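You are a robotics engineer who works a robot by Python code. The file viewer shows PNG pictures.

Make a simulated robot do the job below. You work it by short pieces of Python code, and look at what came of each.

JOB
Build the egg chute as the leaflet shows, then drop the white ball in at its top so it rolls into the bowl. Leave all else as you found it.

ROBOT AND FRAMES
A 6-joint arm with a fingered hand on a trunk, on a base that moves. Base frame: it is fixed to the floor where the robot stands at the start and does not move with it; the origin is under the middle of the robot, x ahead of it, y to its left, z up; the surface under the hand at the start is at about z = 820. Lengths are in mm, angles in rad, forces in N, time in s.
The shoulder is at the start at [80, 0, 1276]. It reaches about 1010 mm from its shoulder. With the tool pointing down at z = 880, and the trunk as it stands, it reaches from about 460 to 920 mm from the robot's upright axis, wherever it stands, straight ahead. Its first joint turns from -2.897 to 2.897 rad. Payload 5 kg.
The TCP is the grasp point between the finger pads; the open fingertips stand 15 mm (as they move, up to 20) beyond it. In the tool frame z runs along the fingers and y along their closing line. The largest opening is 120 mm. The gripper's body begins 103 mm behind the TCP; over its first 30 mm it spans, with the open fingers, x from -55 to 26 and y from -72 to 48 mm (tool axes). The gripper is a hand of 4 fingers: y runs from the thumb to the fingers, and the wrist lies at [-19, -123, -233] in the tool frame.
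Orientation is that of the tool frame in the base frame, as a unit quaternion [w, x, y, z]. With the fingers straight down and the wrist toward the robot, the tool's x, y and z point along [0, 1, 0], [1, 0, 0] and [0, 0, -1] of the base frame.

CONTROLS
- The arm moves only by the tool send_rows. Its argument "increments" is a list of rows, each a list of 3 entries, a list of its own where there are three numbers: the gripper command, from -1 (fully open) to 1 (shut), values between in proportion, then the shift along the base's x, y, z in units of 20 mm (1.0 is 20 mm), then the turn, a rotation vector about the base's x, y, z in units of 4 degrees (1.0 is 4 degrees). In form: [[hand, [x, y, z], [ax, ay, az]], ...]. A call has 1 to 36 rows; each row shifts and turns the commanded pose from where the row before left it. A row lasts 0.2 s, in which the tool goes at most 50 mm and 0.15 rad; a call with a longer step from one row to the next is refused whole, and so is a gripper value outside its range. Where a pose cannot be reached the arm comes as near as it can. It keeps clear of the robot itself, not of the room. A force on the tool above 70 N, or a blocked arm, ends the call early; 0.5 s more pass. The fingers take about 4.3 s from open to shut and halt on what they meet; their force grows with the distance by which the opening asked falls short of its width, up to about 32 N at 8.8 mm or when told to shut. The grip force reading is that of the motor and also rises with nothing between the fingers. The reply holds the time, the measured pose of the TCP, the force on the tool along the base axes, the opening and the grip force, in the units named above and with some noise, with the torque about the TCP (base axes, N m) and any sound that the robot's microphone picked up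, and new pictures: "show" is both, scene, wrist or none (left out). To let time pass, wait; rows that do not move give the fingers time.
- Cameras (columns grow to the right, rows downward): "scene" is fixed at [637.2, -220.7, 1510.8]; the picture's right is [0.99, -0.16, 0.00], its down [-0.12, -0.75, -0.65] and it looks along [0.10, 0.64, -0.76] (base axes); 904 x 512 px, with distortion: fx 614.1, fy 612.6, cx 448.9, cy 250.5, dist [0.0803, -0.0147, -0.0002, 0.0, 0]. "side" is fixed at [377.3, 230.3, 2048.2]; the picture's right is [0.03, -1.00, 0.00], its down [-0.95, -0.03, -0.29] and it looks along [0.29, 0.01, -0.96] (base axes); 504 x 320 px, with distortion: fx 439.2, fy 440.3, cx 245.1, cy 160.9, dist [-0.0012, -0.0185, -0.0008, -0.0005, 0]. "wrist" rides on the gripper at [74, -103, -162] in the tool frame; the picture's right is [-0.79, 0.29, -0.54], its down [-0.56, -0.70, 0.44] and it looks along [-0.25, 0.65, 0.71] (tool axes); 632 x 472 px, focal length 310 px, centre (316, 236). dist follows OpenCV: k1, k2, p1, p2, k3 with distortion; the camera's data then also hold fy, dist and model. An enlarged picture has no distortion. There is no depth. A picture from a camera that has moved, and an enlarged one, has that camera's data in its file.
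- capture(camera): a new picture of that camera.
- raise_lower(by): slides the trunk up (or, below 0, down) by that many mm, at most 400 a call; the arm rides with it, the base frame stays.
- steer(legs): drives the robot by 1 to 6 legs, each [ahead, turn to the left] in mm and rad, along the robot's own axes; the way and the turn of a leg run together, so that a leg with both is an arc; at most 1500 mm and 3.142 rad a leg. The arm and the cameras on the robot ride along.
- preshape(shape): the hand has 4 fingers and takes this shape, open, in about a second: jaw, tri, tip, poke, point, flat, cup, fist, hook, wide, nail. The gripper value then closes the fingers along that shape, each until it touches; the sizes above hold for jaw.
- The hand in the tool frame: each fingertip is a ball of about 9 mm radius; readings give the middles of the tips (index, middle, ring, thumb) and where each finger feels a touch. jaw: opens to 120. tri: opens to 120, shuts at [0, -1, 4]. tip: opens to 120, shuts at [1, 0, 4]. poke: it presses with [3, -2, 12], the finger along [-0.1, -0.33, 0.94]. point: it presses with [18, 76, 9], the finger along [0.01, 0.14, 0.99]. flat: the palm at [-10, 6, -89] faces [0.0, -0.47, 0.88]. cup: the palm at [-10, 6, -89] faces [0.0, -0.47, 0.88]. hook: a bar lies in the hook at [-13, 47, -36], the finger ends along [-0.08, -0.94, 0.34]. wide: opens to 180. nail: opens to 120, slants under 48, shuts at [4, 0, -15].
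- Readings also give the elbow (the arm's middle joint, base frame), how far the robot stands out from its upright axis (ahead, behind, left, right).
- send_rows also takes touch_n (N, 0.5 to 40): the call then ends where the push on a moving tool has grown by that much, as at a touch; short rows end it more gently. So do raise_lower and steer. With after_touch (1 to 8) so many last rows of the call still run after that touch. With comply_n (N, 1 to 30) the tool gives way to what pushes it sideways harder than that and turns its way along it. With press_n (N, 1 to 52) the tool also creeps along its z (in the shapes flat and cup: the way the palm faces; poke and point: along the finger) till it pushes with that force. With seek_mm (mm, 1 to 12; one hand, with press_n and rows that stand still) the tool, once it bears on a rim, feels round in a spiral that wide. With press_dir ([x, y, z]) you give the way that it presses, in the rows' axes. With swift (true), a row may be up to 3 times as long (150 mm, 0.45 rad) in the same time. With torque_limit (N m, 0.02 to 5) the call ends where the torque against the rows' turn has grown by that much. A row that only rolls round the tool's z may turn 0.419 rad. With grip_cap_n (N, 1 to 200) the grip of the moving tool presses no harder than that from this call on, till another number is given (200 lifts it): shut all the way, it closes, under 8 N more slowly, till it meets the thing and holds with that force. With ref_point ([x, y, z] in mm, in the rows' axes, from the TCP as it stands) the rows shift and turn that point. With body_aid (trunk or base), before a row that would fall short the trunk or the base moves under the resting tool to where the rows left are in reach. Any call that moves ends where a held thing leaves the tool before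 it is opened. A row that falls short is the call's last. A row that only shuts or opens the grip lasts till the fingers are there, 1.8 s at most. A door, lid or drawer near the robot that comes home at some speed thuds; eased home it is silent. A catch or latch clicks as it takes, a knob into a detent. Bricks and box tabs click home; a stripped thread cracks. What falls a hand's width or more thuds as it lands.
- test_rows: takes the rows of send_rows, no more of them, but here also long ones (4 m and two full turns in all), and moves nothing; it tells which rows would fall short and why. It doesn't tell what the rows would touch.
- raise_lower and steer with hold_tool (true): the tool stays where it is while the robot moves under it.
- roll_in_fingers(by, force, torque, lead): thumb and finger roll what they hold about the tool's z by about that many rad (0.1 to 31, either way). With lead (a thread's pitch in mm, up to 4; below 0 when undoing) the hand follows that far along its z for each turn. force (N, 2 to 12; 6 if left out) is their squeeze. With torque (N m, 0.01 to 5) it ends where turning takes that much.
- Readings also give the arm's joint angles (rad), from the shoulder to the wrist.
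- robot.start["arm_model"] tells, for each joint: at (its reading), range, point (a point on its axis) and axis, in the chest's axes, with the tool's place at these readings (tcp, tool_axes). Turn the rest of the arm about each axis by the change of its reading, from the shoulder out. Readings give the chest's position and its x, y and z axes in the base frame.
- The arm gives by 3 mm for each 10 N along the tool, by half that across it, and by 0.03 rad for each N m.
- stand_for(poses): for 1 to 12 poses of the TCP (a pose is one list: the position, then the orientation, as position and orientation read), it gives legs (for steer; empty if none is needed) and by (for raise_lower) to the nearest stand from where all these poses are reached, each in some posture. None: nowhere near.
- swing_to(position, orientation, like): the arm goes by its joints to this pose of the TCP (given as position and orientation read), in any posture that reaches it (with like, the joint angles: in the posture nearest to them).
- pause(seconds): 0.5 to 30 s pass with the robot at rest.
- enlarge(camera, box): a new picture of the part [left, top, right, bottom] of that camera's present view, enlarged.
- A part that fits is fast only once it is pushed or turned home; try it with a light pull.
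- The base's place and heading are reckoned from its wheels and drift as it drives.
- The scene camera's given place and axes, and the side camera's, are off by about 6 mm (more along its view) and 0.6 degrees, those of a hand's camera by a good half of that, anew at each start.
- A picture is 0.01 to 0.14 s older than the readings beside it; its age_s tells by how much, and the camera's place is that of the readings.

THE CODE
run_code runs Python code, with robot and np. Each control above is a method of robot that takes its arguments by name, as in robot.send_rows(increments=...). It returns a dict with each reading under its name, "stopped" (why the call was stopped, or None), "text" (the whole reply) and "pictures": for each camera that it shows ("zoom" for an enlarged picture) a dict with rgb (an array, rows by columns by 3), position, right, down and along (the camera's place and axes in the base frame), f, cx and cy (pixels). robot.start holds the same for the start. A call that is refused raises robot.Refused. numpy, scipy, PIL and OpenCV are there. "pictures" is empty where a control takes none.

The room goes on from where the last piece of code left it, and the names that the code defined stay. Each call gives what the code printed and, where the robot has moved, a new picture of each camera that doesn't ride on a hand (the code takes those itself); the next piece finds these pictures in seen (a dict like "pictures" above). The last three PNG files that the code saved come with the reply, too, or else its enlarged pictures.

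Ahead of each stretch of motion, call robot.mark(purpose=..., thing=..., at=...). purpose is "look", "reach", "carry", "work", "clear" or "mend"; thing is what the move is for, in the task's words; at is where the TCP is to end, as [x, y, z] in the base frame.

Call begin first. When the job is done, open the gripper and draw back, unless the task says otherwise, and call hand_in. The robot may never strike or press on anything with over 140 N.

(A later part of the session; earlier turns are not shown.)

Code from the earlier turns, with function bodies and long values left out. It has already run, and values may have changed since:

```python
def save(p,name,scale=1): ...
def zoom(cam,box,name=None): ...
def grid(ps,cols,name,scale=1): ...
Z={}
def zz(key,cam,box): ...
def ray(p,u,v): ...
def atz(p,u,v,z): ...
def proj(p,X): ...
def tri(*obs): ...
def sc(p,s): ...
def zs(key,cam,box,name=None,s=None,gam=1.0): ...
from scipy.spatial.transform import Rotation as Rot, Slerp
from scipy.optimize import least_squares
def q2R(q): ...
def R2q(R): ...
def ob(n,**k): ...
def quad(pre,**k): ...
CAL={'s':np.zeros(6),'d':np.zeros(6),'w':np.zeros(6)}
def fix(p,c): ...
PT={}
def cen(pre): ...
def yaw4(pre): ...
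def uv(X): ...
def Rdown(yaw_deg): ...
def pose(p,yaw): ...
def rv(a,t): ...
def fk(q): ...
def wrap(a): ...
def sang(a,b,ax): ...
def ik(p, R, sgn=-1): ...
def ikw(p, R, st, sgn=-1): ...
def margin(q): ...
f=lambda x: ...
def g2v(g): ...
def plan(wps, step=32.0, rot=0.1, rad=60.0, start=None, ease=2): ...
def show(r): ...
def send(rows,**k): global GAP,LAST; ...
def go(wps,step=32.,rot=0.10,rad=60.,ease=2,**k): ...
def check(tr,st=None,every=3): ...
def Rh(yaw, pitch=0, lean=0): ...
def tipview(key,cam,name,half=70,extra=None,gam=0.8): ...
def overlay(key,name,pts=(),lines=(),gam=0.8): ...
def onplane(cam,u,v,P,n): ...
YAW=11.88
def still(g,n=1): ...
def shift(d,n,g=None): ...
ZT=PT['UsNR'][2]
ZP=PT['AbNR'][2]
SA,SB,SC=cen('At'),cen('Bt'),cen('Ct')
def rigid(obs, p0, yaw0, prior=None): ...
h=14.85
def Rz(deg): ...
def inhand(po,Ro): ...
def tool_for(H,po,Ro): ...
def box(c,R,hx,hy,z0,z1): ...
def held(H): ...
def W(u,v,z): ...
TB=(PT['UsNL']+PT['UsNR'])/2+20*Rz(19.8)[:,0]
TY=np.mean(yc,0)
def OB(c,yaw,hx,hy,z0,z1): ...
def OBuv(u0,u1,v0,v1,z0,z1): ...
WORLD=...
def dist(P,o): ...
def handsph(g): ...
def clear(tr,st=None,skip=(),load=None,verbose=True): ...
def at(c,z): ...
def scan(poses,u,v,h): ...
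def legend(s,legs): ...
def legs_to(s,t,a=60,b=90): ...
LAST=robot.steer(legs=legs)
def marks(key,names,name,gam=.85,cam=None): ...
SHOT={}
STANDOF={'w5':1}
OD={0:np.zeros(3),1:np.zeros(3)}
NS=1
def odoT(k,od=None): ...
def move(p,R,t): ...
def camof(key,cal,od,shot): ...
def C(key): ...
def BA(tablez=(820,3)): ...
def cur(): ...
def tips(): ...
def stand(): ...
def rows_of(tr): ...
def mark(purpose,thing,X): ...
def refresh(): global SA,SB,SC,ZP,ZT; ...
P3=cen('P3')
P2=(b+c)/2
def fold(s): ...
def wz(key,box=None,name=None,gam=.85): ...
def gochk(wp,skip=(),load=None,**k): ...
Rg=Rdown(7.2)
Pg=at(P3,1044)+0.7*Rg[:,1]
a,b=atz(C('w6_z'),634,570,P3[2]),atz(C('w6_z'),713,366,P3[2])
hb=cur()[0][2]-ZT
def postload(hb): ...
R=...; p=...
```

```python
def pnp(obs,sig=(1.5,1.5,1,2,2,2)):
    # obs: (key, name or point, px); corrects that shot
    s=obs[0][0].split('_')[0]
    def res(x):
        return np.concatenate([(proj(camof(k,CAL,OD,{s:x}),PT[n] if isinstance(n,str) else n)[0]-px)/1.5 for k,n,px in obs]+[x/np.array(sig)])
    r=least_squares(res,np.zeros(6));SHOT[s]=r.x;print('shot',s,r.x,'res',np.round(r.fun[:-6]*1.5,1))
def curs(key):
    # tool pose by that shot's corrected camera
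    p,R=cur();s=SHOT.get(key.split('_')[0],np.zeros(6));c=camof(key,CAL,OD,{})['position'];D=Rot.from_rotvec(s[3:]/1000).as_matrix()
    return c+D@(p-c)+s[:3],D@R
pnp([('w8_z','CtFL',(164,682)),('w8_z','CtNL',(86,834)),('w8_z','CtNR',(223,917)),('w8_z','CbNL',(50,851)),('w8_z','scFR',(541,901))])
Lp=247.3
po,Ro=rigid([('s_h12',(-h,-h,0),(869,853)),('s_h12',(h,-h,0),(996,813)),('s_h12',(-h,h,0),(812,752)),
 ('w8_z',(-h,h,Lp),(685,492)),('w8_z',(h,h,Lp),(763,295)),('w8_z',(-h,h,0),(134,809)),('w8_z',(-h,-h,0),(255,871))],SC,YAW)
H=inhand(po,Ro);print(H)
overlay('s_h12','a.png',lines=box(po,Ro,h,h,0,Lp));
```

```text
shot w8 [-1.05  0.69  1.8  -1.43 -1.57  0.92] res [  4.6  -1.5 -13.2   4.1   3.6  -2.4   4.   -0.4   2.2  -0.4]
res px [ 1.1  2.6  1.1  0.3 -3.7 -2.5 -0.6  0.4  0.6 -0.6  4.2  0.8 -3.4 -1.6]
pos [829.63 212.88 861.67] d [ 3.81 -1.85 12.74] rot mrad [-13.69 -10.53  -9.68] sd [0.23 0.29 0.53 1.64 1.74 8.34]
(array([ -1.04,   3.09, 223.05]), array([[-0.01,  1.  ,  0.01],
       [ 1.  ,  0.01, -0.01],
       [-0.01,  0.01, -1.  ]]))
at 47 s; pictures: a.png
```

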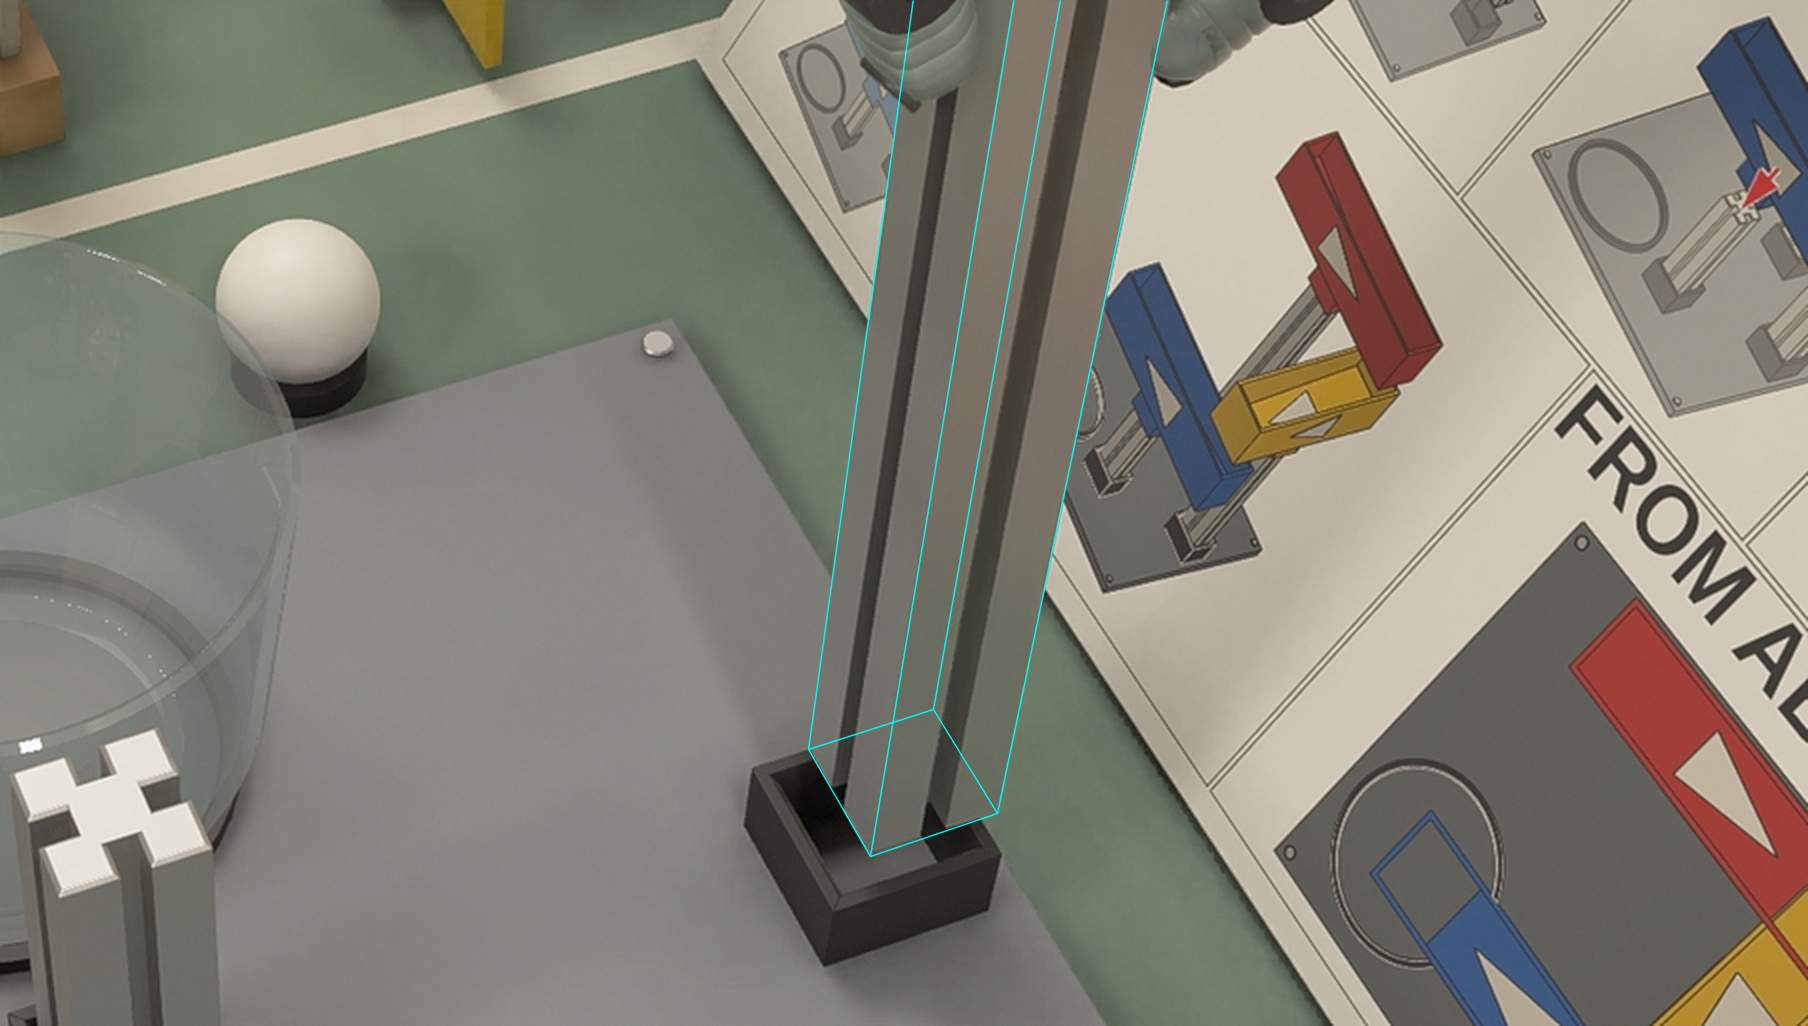

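```python
pnp([('w8_z','CtFL',(164,682)),('w8_z','CtNR',(223,917)),('w8_z','CbNL',(50,851)),('w8_z','scFR',(541,901))])
po,Ro=rigid([('s_h12',(-h,-h,0),(869,853)),('s_h12',(h,-h,0),(996,813)),('s_h12',(-h,h,0),(810,750)),
 ('w8_z',(-h,h,Lp),(685,492)),('w8_z',(h,h,Lp),(763,295)),('w8_z',(-h,h,0),(134,809)),('w8_z',(-h,-h,0),(255,871))],SC,YAW)
H=inhand(po,Ro)
pt,Rt=tool_for(H,SC+[0,0,5],Rz(YAW))
tr=plan([(pt,Rt,0),(pt-[0,0,13],Rt,0)],step=3,rot=.02,rad=2,ease=0)
send(rows_of(tr),touch_n=4);print(held(H)[0]-SC)
zs('s_h13','scene',[490,265,600,340]);overlay('s_h13','a.png',gam=.7);
```

```text
shot w8 [ 0.56 -0.29  0.52 -0.58 -0.54 -0.19] res [ 0.5 -1.  -0.1 -0.7 -0.6  1.1  0.7  0.5]
res px [ 2.1  1.9  2.3 -0.3 -0.6 -1.5 -1.2  1.7  1.6 -2.3  1.7  2.2 -5.2  0.2]
pos [829.7  212.55 862.4 ] d [ 3.88 -2.18 13.47] rot mrad [-13.26 -11.6  -11.71] sd [0.23 0.29 0.53 1.62 1.72 8.26]
t 48.6 pos [829.0, 219.8, 1062.7] yaw 12.75 z [-0.006, 0.005, -1.0] F [0.1, 0.1, -1.7] T [0.01, 0.06, 0.04] gap 22.7 gf 32.0 stop None
    touch: [[10.9, 15.3, 3.1], [-11.2, 14.4, 5.2], -, [1.3, -15.6, 3.0]]
    joints allow a turn about the tool's z of: [2.618, -1.047]
[ 0.94 -2.13 -8.57]
at 49 s; pictures: scene, side, a.png
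```

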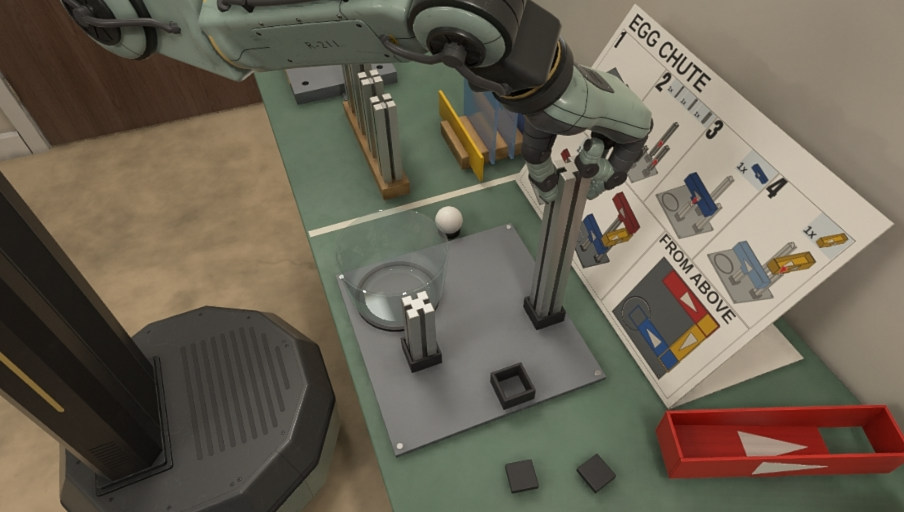

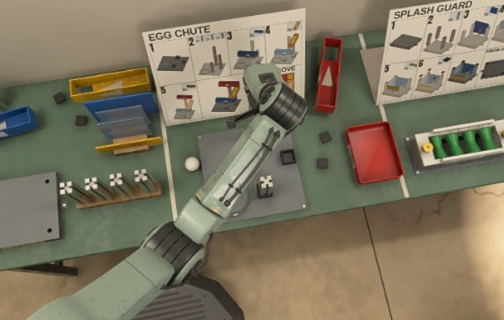

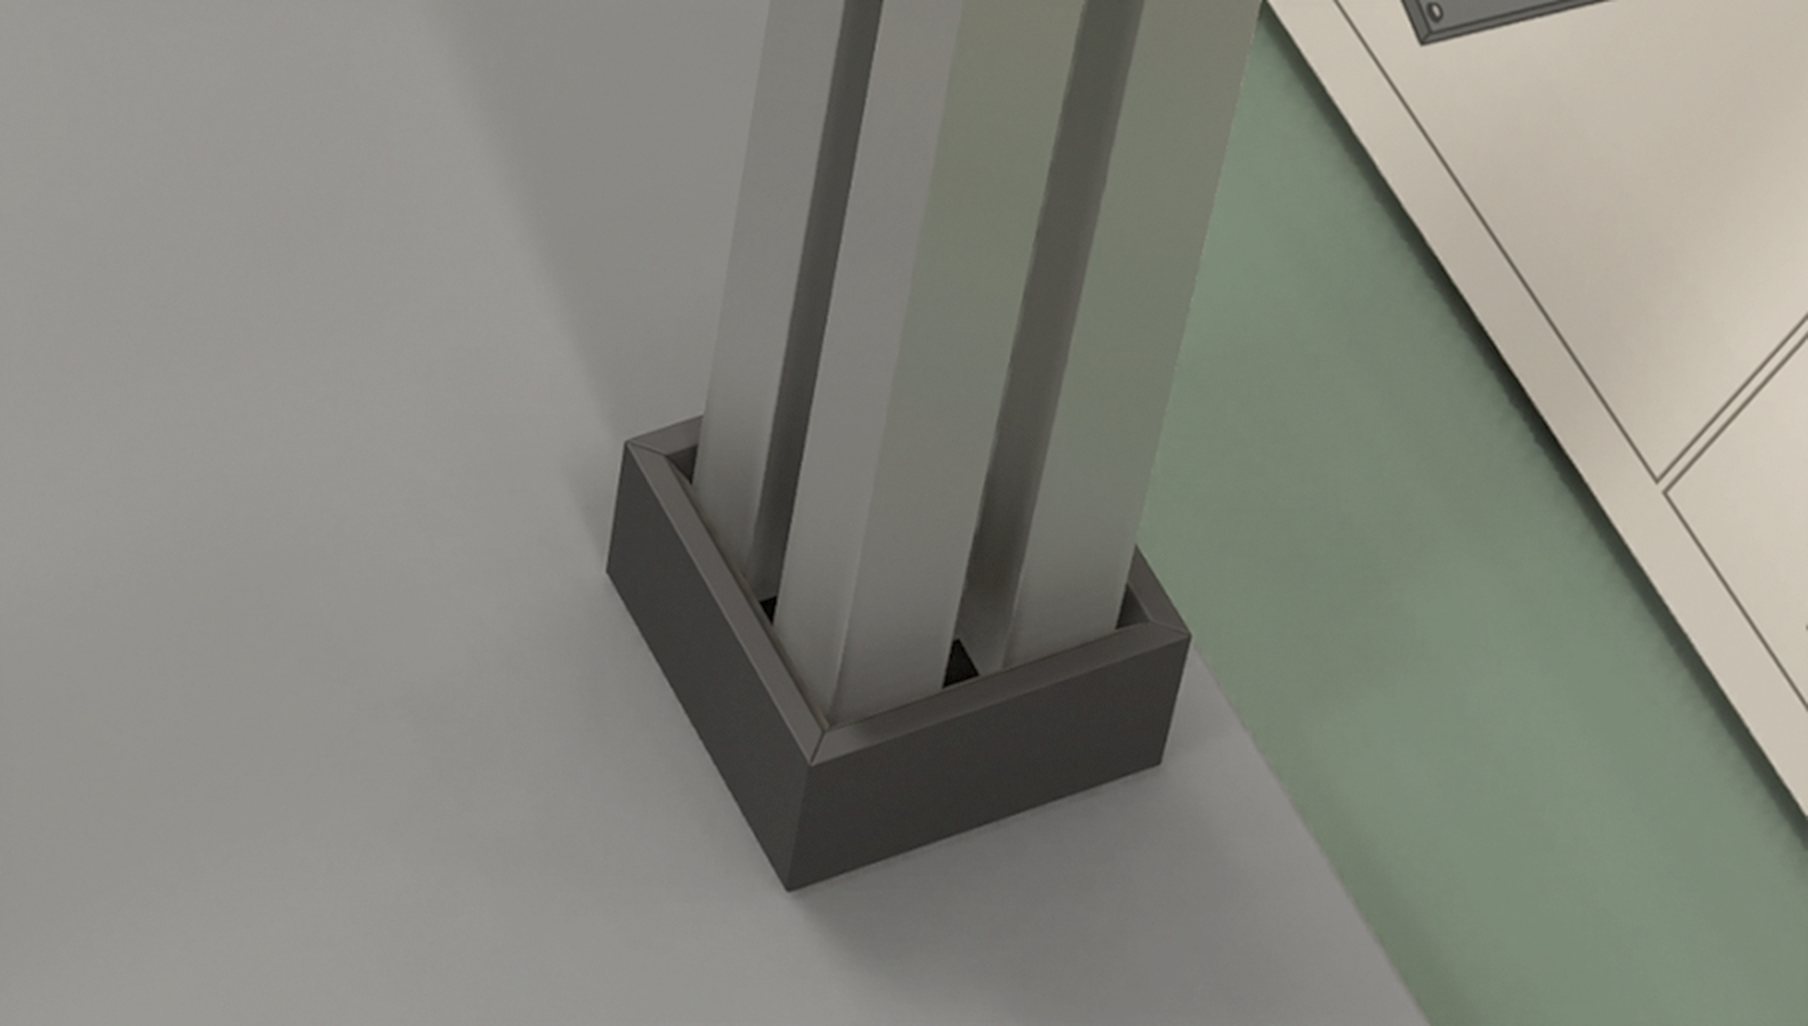

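```python
mark('work','long post',at(SC,ZP+hb))
send(shift([-0.4,0.8,-9],3)+shift([0,0,-13],6),touch_n=16)
print(held(H)[0]-at(SC,ZP))
zs('s_h14','scene',[470,150,630,340]);overlay('s_h14','a.png',lines=box(at(SC,ZP),Rz(YAW),h,h,0,Lp));
```

```text
t 51.3 pos [830.7, 220.3, 1051.1] yaw 12.66 z [-0.006, 0.005, -1.0] F [0.0, 0.2, 2.3] T [0.02, 0.08, -0.04] gap 22.7 gf 32.0 stop stopped in row 9: the force on the tool changed by as much as was asked; the commanded pose now lies on the row's line, as far along as the tool got
    touch: [[10.8, 15.1, 4.4], [-11.1, 15.1, 5.0], -, [0.5, -15.1, 2.4]]
    joints allow a turn about the tool's z of: [2.618, -0.873]
    stopped in row 9: the force on the tool changed by as much as was asked; the commanded pose now lies on the row's line, as far along as the tool got
[ 2.64 -1.65  0.9 ]
at 51 s; pictures: scene, side, a.png
```

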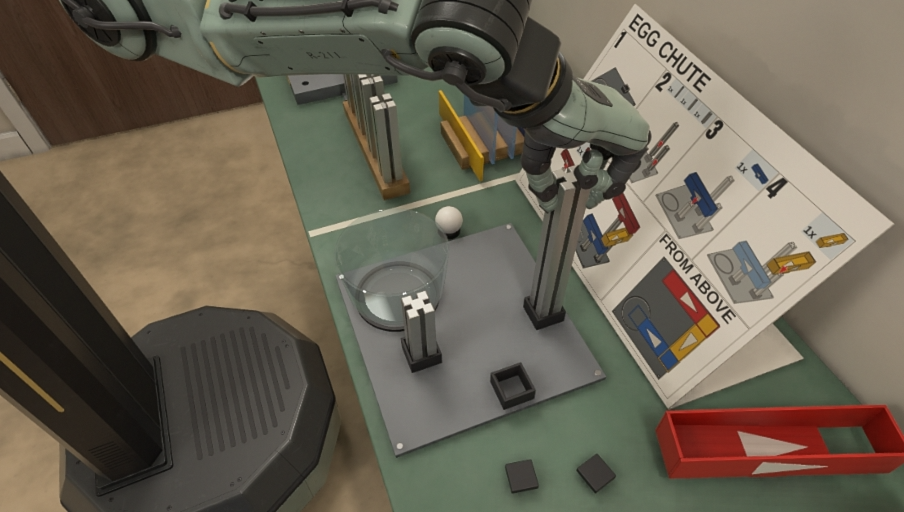

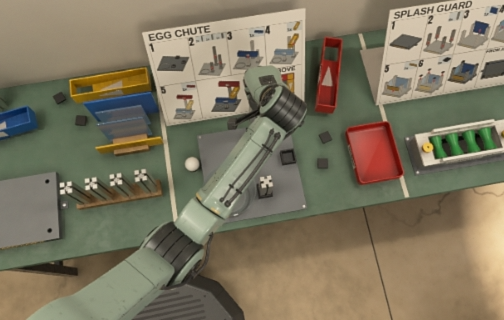

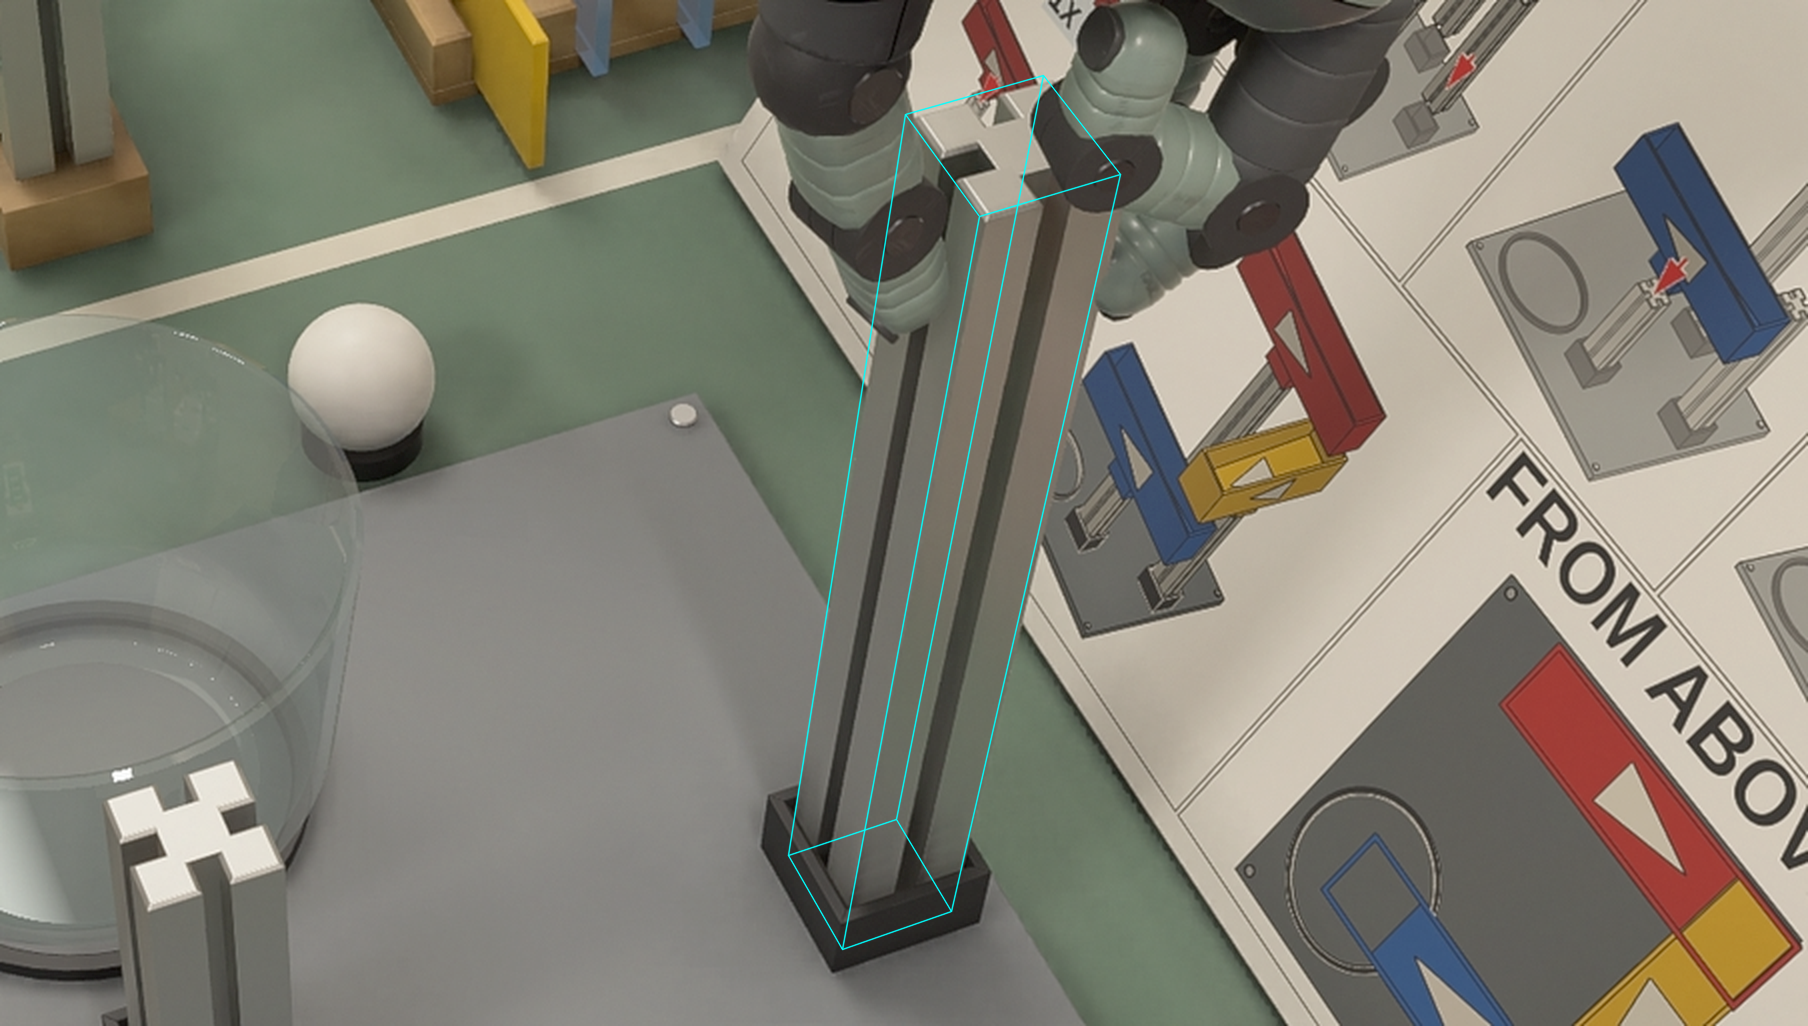

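```python
for key,pp,yw,pxs in(('s_h2',[616.4,390.8,914.1],-17.15,[(1297,395),(1213,557),(1377,405),(585,367)]),('s_h1',[615.8,394,956.3],-17.25,[(1342,370),(1271,553),(1424,380),(507,347)]),('s_h0',[457.3,550.6,1035.2],0,[(1321,277),(1385,492),(1395,280),(380,487)])):
    R=Rdown(yw);p=np.array(pp)
    print(key,[R.T@(onplane(C(key),*px,p-x*R[:,0],R[:,0])-p) for px,x in zip(pxs,(22,21,22,10))])
print('wall',uv(atz(C('d_yel'),0,248,ZT)),uv(atz(C('d_red'),1330,8,ZT)),uv(atz(C('s_top'),910,0,ZT)),uv(atz(C('s_top'),1228,366,ZT)),uv(atz(C('w5_b'),331,238,ZT)),uv(atz(C('w5_b'),1220,830,ZT)))
st=stand()
for z in(1556,1500,1480,1460,1440):
    print(z,[round(margin(ikw(at(P2,zz_),Rh(35.2),st[:3]+[z])[0]),2) for zz_ in(976,1030,1100,1160)],round(margin(ikw(at(TB,872),Rh(19.8),st[:3]+[z])[0]),2),round(margin(ikw(at(TY,872),Rh(12.6),st[:3]+[z])[0]),2))
```

```text
s_h2 [array([-22.  ,  61.18, -39.25]), array([-21.  ,  47.76,  -6.98]), array([-22.  ,  71.5 , -38.77]), array([-10.  , -38.05, -20.42])]
s_h1 [array([-22.  ,  65.45, -41.6 ]), array([-21.  ,  54.13,  -8.75]), array([-22.  ,  75.59, -41.15]), array([-10.  , -46.12, -22.02])]
s_h0 [array([-22.  ,  74.76, -48.66]), array([-21.  ,  76.31, -14.27]), array([-22.  ,  84.57, -47.19]), array([-10.  , -61.56, -23.46])]
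wall [1141.29  600.86  820.32] [1141.44 -449.94  820.32] [1141.25  819.34  820.32] [1140.7   645.29  820.32] [1140.49  918.56  820.32] [1140.77  543.53  820.32]
1556 [-9, np.float64(0.25), np.float64(0.56), np.float64(0.69)] -9 -9
1500 [np.float64(0.26), np.float64(0.51), np.float64(0.69), np.float64(0.69)] 0.55 0.56
1480 [np.float64(0.38), np.float64(0.57), np.float64(0.72), np.float64(0.65)] 0.64 0.65
1460 [np.float64(0.47), np.float64(0.63), np.float64(0.73), np.float64(0.61)] 0.72 0.73
1440 [np.float64(0.53), np.float64(0.67), np.float64(0.69), np.float64(0.58)] 0.79 0.8
at 51 s; pictures: none, as the robot has not moved
```

```python
def handsph(g):
    y=g/2+9;pp=min(51.5+.233*g,75);dp=32+.375*g
    S=[[0,-y-1,3,11],[0,-(21+.4*g),-21,12],[0,-y*.4-32,-55,18],[-35,27,-37,12],[-35,-3,-47,12],
     [5,28,-98,24],[-35,28,-98,24],[0,-50,-100,26],[-15,-10,-120,42],[-15,-50,-145,42],[-19,-80,-178,45],[74,-103,-162,28]]
    for x in(11,-11): S+=[[x,y,4,10],[x,dp,-8,11],[x,pp,-40,11.5],[x,(pp+36)/2,-62,12]]
    return np.array(S,float)
WORLD['p3']=OB(SC,YAW,15,15,828,1077)
def tcp_for(G,R): return np.array(G,float)-R@np.array([0.6,-0.5,3.6])
for lean in(-35,-40,-45):
    Rm=Rh(125.2,0,lean);Rb=Rh(YAW,0,lean)
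    print(lean)
    for z in(1420,1440,1460,1480,1556):
        o=[]
        for G,R,sk in((at(P2,972),Rm,'p2'),(at(P2,972)-60*Rm[:,2],Rm,'p2'),(W(1060,765,1075),Rm,'p2'),(W(805,560,1075),Rh(70,0,lean),'p2'),(W(800,300,1075),Rh(30,0,lean),'p2'),(W(750,40,1110),Rb,'p2'),(at(SB,980),Rb,'p2')):
            m,b=clear([(tcp_for(G,R),R,50)],st[:3]+[z],skip=[sk],verbose=False);k=min(b,key=lambda k:b[k]);o.append('%.2f %s/%s %d'%(m,k[0][0],k[1],b[k][0]))
        print(' ',z,' | '.join(o))
```

```text
-35
  1420 0.35 h/wall 33 | 0.60 h/wall 65 | 0.53 h/wall 56 | 0.12 h/rack 85 | 0.14 h/rack 93 | 0.31 h/p3 40 | 0.74 h/p3 19
  1440 0.23 h/wall 33 | 0.63 h/wall 65 | 0.56 h/wall 56 | 0.15 h/rack 85 | 0.17 h/rack 93 | 0.37 h/p3 40 | 0.80 h/p3 19
  1460 -9.00 h/wall 33 | 0.67 h/wall 65 | 0.60 h/wall 56 | 0.18 h/rack 85 | 0.20 h/rack 93 | 0.42 h/p3 40 | 0.85 h/p3 19
  1480 -9.00 h/wall 33 | 0.64 h/wall 65 | 0.63 h/wall 56 | 0.21 h/rack 85 | 0.23 h/rack 93 | 0.44 h/p3 40 | 0.90 h/p3 19
  1556 -9.00 h/wall 33 | 0.31 h/wall 65 | 0.48 h/wall 56 | 0.36 h/rack 85 | 0.38 h/rack 93 | 0.56 h/p3 40 | 1.09 h/p3 19
-40
  1420 0.50 h/wall 34 | 0.64 h/wall 69 | 0.57 h/wall 56 | 0.10 h/rack 85 | 0.13 h/rack 93 | 0.35 h/p3 39 | 0.76 h/p3 16
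  1440 0.41 h/wall 34 | 0.67 h/wall 69 | 0.60 h/wall 56 | 0.13 h/rack 85 | 0.16 h/rack 93 | 0.37 h/p3 39 | 0.80 h/p3 16
  1460 0.31 h/wall 34 | 0.71 h/wall 69 | 0.64 h/wall 56 | 0.16 h/rack 85 | 0.19 h/rack 93 | 0.40 h/p3 39 | 0.84 h/p3 16
  1480 0.13 h/wall 34 | 0.75 h/wall 69 | 0.67 h/wall 56 | 0.20 h/rack 85 | 0.23 h/rack 93 | 0.42 h/p3 39 | 0.88 h/p3 16
  1556 -9.00 h/wall 34 | 0.47 h/wall 69 | 0.59 h/wall 56 | 0.35 h/rack 85 | 0.38 h/rack 93 | 0.54 h/p3 39 | 1.07 h/p3 16
-45
  1420 0.60 h/wall 34 | 0.69 h/wall 73 | 0.62 h/wall 56 | 0.09 h/rack 85 | 0.13 h/rack 93 | 0.33 h/p3 38 | 0.74 h/p3 14
  1440 0.52 h/wall 34 | 0.72 h/wall 73 | 0.65 h/wall 56 | 0.12 h/rack 85 | 0.16 h/rack 93 | 0.35 h/p3 38 | 0.78 h/p3 14
  1460 0.44 h/wall 34 | 0.76 h/wall 73 | 0.69 h/wall 56 | 0.16 h/rack 85 | 0.19 h/rack 93 | 0.38 h/p3 38 | 0.82 h/p3 14
  1480 0.32 h/wall 34 | 0.80 h/wall 73 | 0.72 h/wall 56 | 0.20 h/rack 85 | 0.23 h/rack 93 | 0.41 h/p3 38 | 0.87 h/p3 14
  1556 -9.00 h/wall 34 | 0.56 h/wall 73 | 0.67 h/wall 56 | 0.36 h/rack 85 | 0.39 h/rack 93 | 0.54 h/p3 38 | 1.06 h/p3 14
at 51 s; pictures: none, as the robot has not moved
```

```python
LEAN=-38;Rm=Rh(125.2,0,LEAN);Gm=at(P2,972);pre=tcp_for(Gm,Rm)-40*Rm[:,2]+[0,0,18]
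p,R=cur();mark('clear','long post',p+[0,0,60])
wp=[(p+[0,0,75],R,54),(W(900,380,1140),Rh(55,0,-15),56),(pre+[0,0,106],Rm,56)]
tr=plan(wp,rad=30,step=36,rot=.12,start=(p,R,48));m,b=clear(tr);print(robot.test_rows(increments=rows_of(tr))['text'])
if m>0.05:
    send(still(48,1));mark('reach','medium post',tcp_for(Gm,Rm));send(rows_of(tr))
    if not LAST['stopped']:
        LAST=robot.raise_lower(by=-106);show(LAST)
    wz('w9');overlay('w9','a.png',[PT[n] for n in('UtFR','UtNR','UbNR','UsNL','UsNR')],box(at(P2,ZT),Rz(35.2),h,h,0,178.3))
    wz('w9_z',[200,190,400,380]);overlay('w9_z','b.png',[],box(at(P2,ZT),Rz(35.2),h,h,0,178.3))
    zs('s_h15','scene',[470,150,630,340]);overlay('s_h15','c.png',lines=box(at(SC,ZP),Rz(YAW),h,h,0,Lp));
```

```text
joint margin 0.32 at 11 of 26 max dq [0.07 0.07 0.14 0.03 0.08 0.12] [((8, 0), ('hand', 'p3'))]
every row is in reach
fingertips at the last pose, as now bent (base frame): [[859.0, 987.0, 1119.0], [874.0, 998.0, 1132.0], [862.0, 957.0, 1211.0], [890.0, 958.0, 1127.0]]
t 53.2 pos [830.8, 220.3, 1051.1] yaw 12.66 z [-0.005, 0.007, -1.0] F [0.2, 0.1, -0.6] T [0.01, 0.01, 0.01] gap 48.5 gf 0.1 stop None
    mean force: [-0.34, -0.2, 0.08]
    joints allow a turn about the tool's z of: [2.618, -0.873]
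t 58.9 pos [878.4, 973.1, 1129.0] yaw 125.84 z [0.498, 0.36, -0.789] F [-0.2, -0.3, -0.6] T [0.02, 0.03, -0.01] gap 55.2 gf 0.1 stop None
    joints allow a turn about the tool's z of: [1.571, -1.047]
t 60.8 pos [878.8, 974.7, 1023.8] yaw 125.89 z [0.496, 0.361, -0.79] F [-0.4, 0.1, 0.4] T [0.02, -0.02, -0.04] gap 55.2 gf 0.1 stop None
w9 [873.13 866.37 889.65] -> 1 667
w9 [823.56 848.82 889.68] -> -147 495
w9 [823.48 848.57 842.35] -> -223 492
w9 [784.47 975.66 820.16] -> 203 352
w9 [798.29 938.13 820.32] -> 112 386
at 61 s; pictures: scene, side, a.png, b.png, c.png
```

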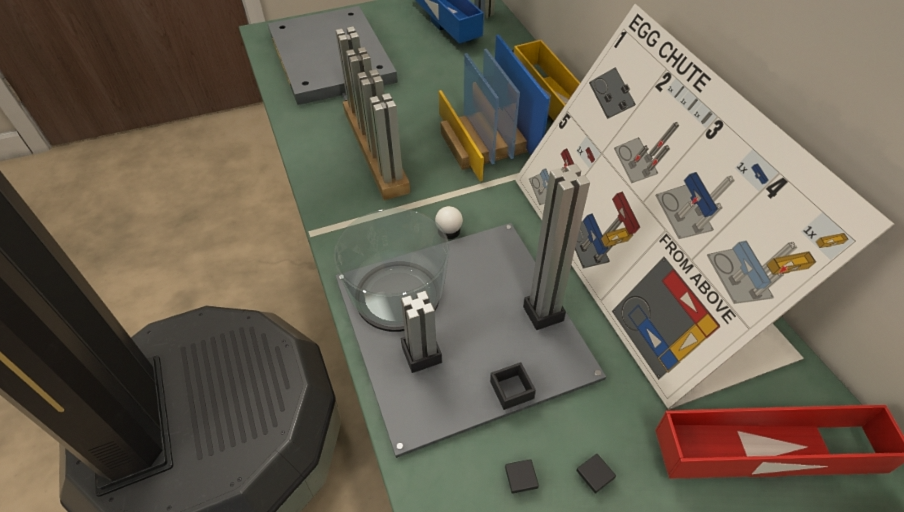

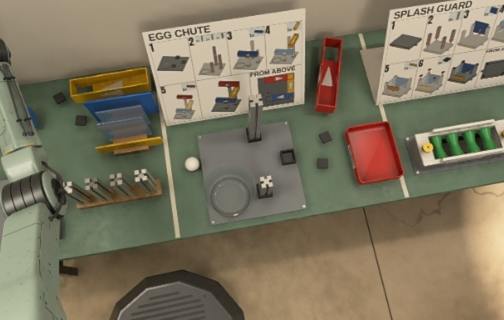

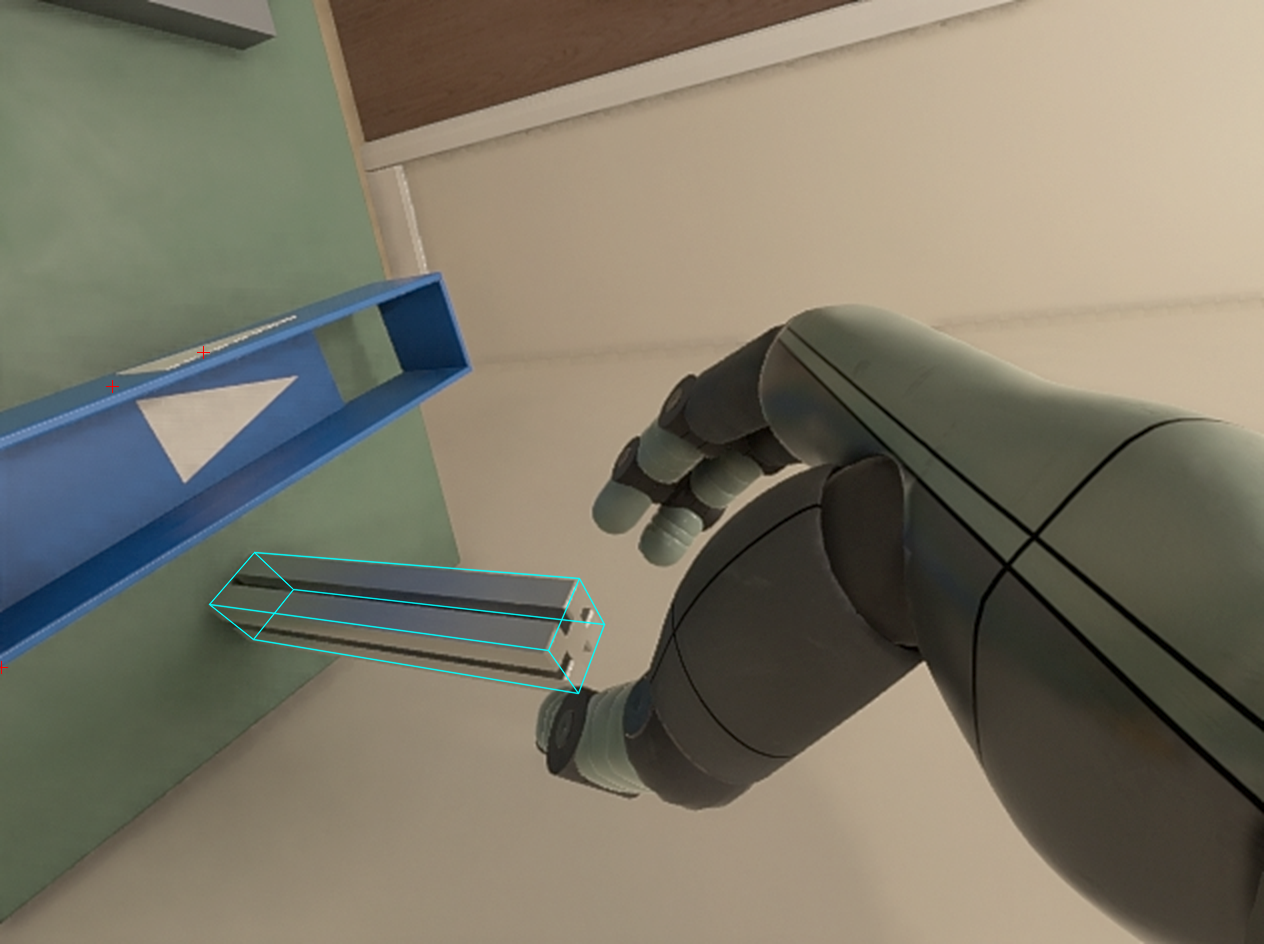

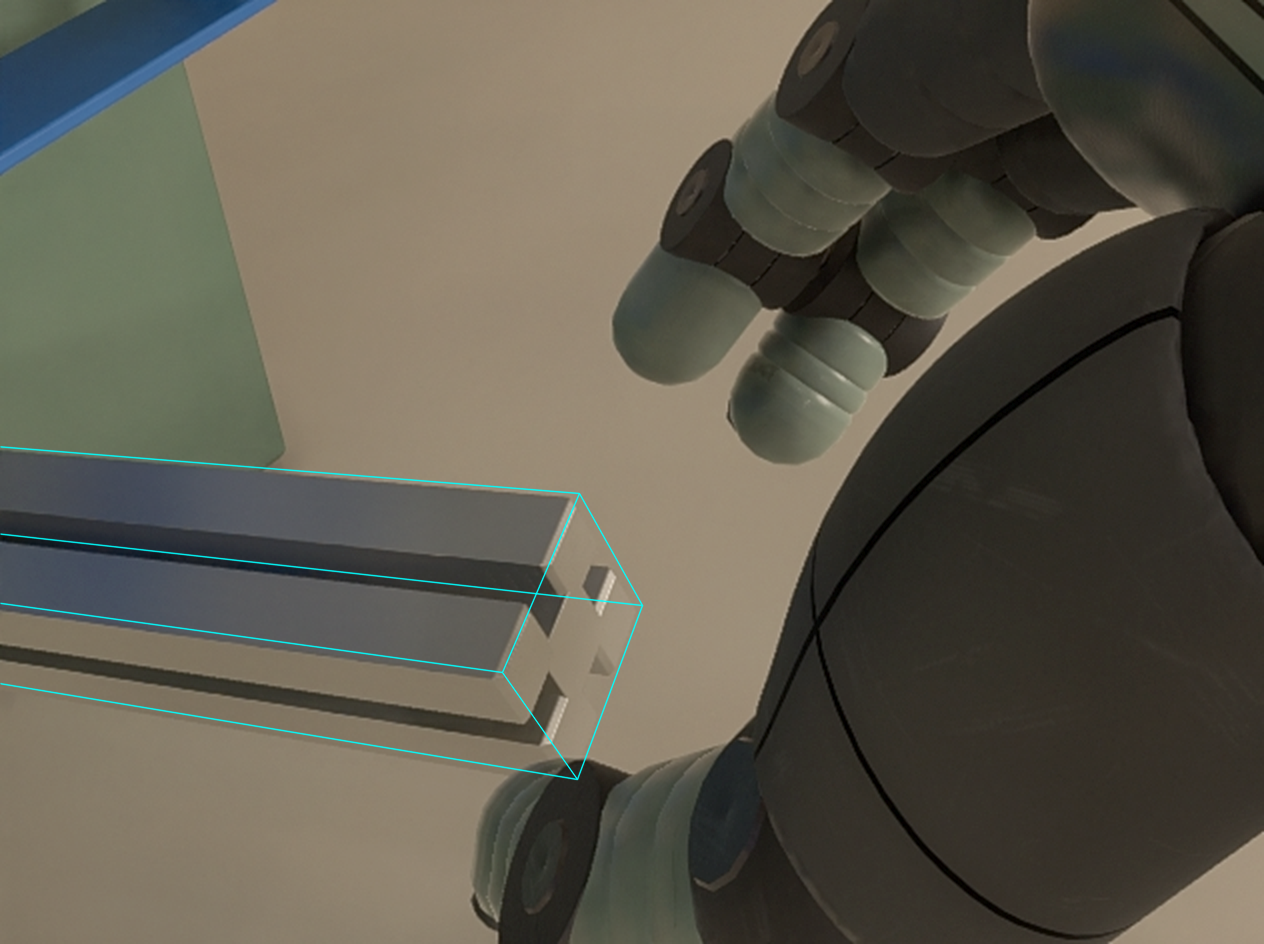

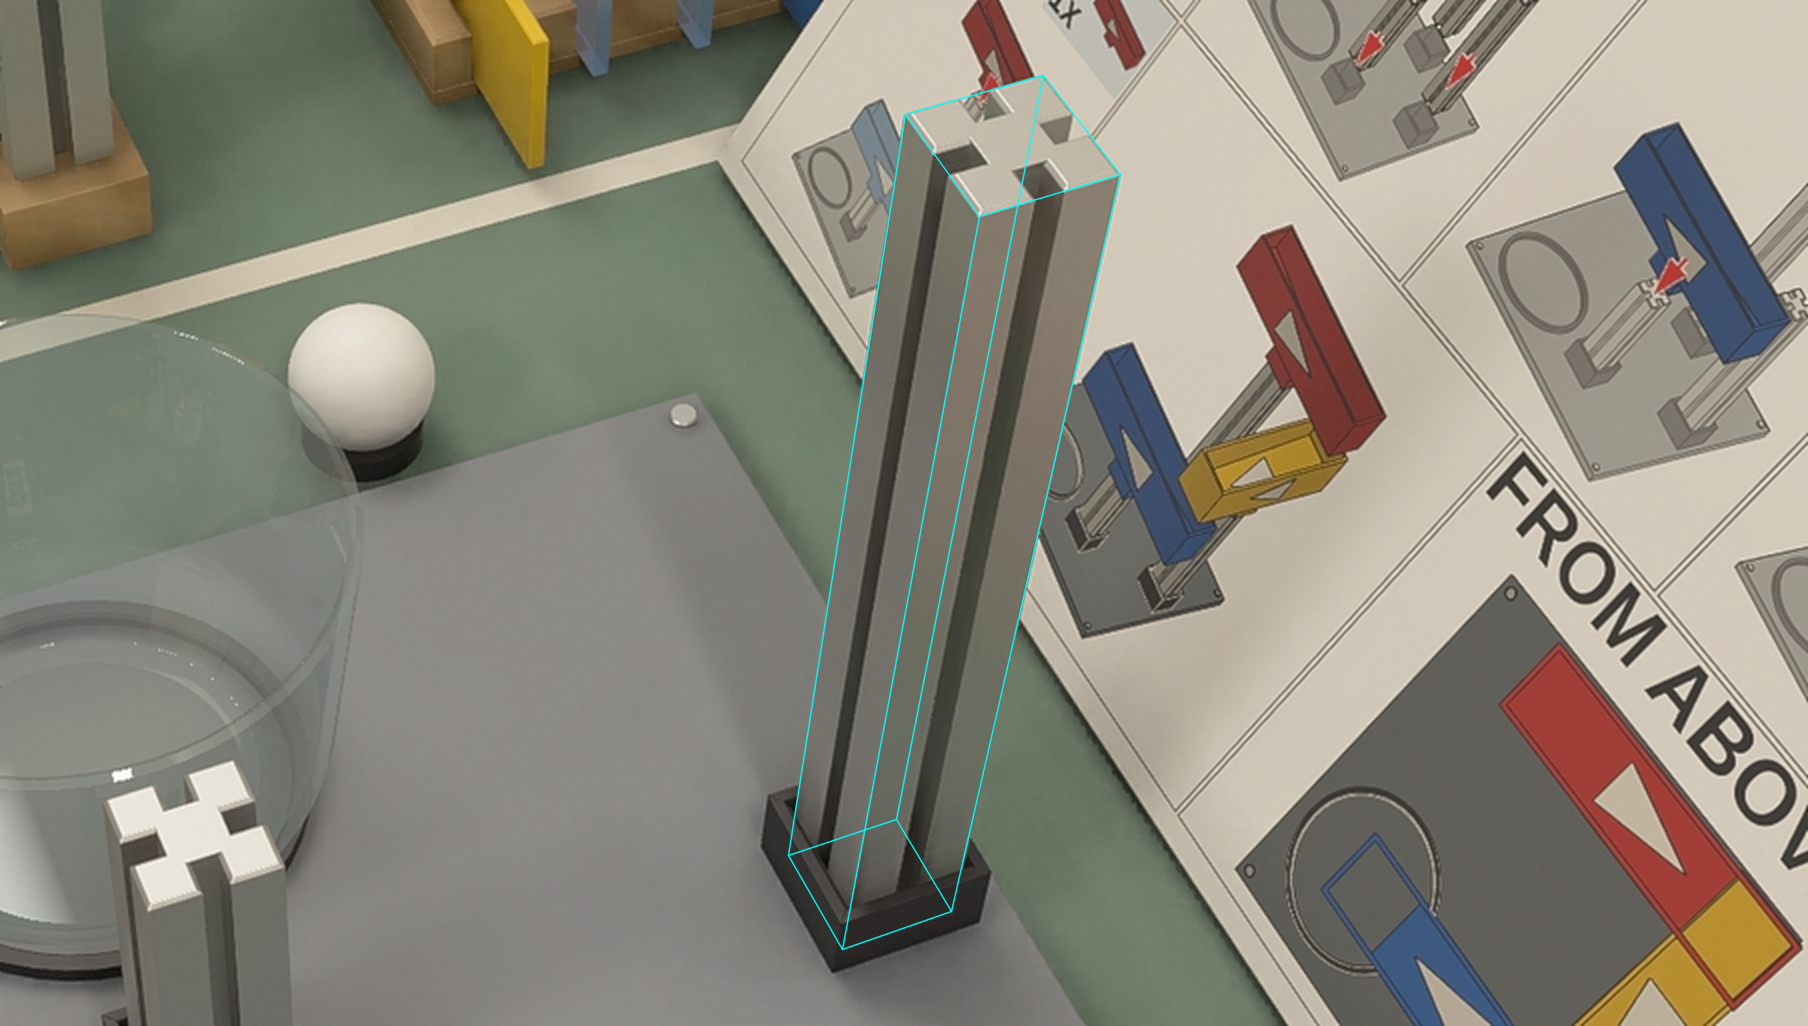

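```python
Lm=178.0
TBL=[atz(C('w9'),441,272,PT['UtFR'][2]),atz(C('w9'),472,371,PT['UtFR'][2]),atz(C('w5_b'),42,277,PT['UtFR'][2])];print(TBL)
Pg=tcp_for(Gm,Rm)
gochk([(Pg-14*Rm[:,2]+[0,0,6],Rm,52),(Pg,Rm,44)],skip=['p2'],step=12,rad=10,ease=1)
wz('w10_z',[180,180,400,380]);overlay('w10_z','b.png',list(tips()),box(at(P2,ZT),Rz(35.2),h,h,0,Lm))
p,R=cur();print(Rz(35.2).T@(p-Pg))
```

```text
[array([ 748.12, 1057.86,  889.65]), array([ 798.62, 1074.83,  889.65]), array([ 796.93, 1079.02,  889.65])]
joint margin 0.32 at 6 of 6 max dq [0.   0.03 0.1  0.02 0.04 0.05] [((35, 6), ('hand', 'wall'))]
t 62.4 pos [896.5, 987.7, 972.9] yaw 125.10 z [0.509, 0.352, -0.786] F [-0.3, 0.2, 0.0] T [0.02, 0.02, 0.0] gap 41.3 gf 0.0 stop None
    joints allow a turn about the tool's z of: [1.396, -0.175]
w10_z [ 876.34 1001.26  961.8 ] -> 695 380
w10_z [ 890.36 1010.83  975.16] -> 806 457
w10_z [ 890.14  965.45 1045.63] -> 1257 615
w10_z [915.74 956.   971.05] -> 625 776
[-0.94  0.13 -2.31]
at 62 s; pictures: scene, side, b.png
```

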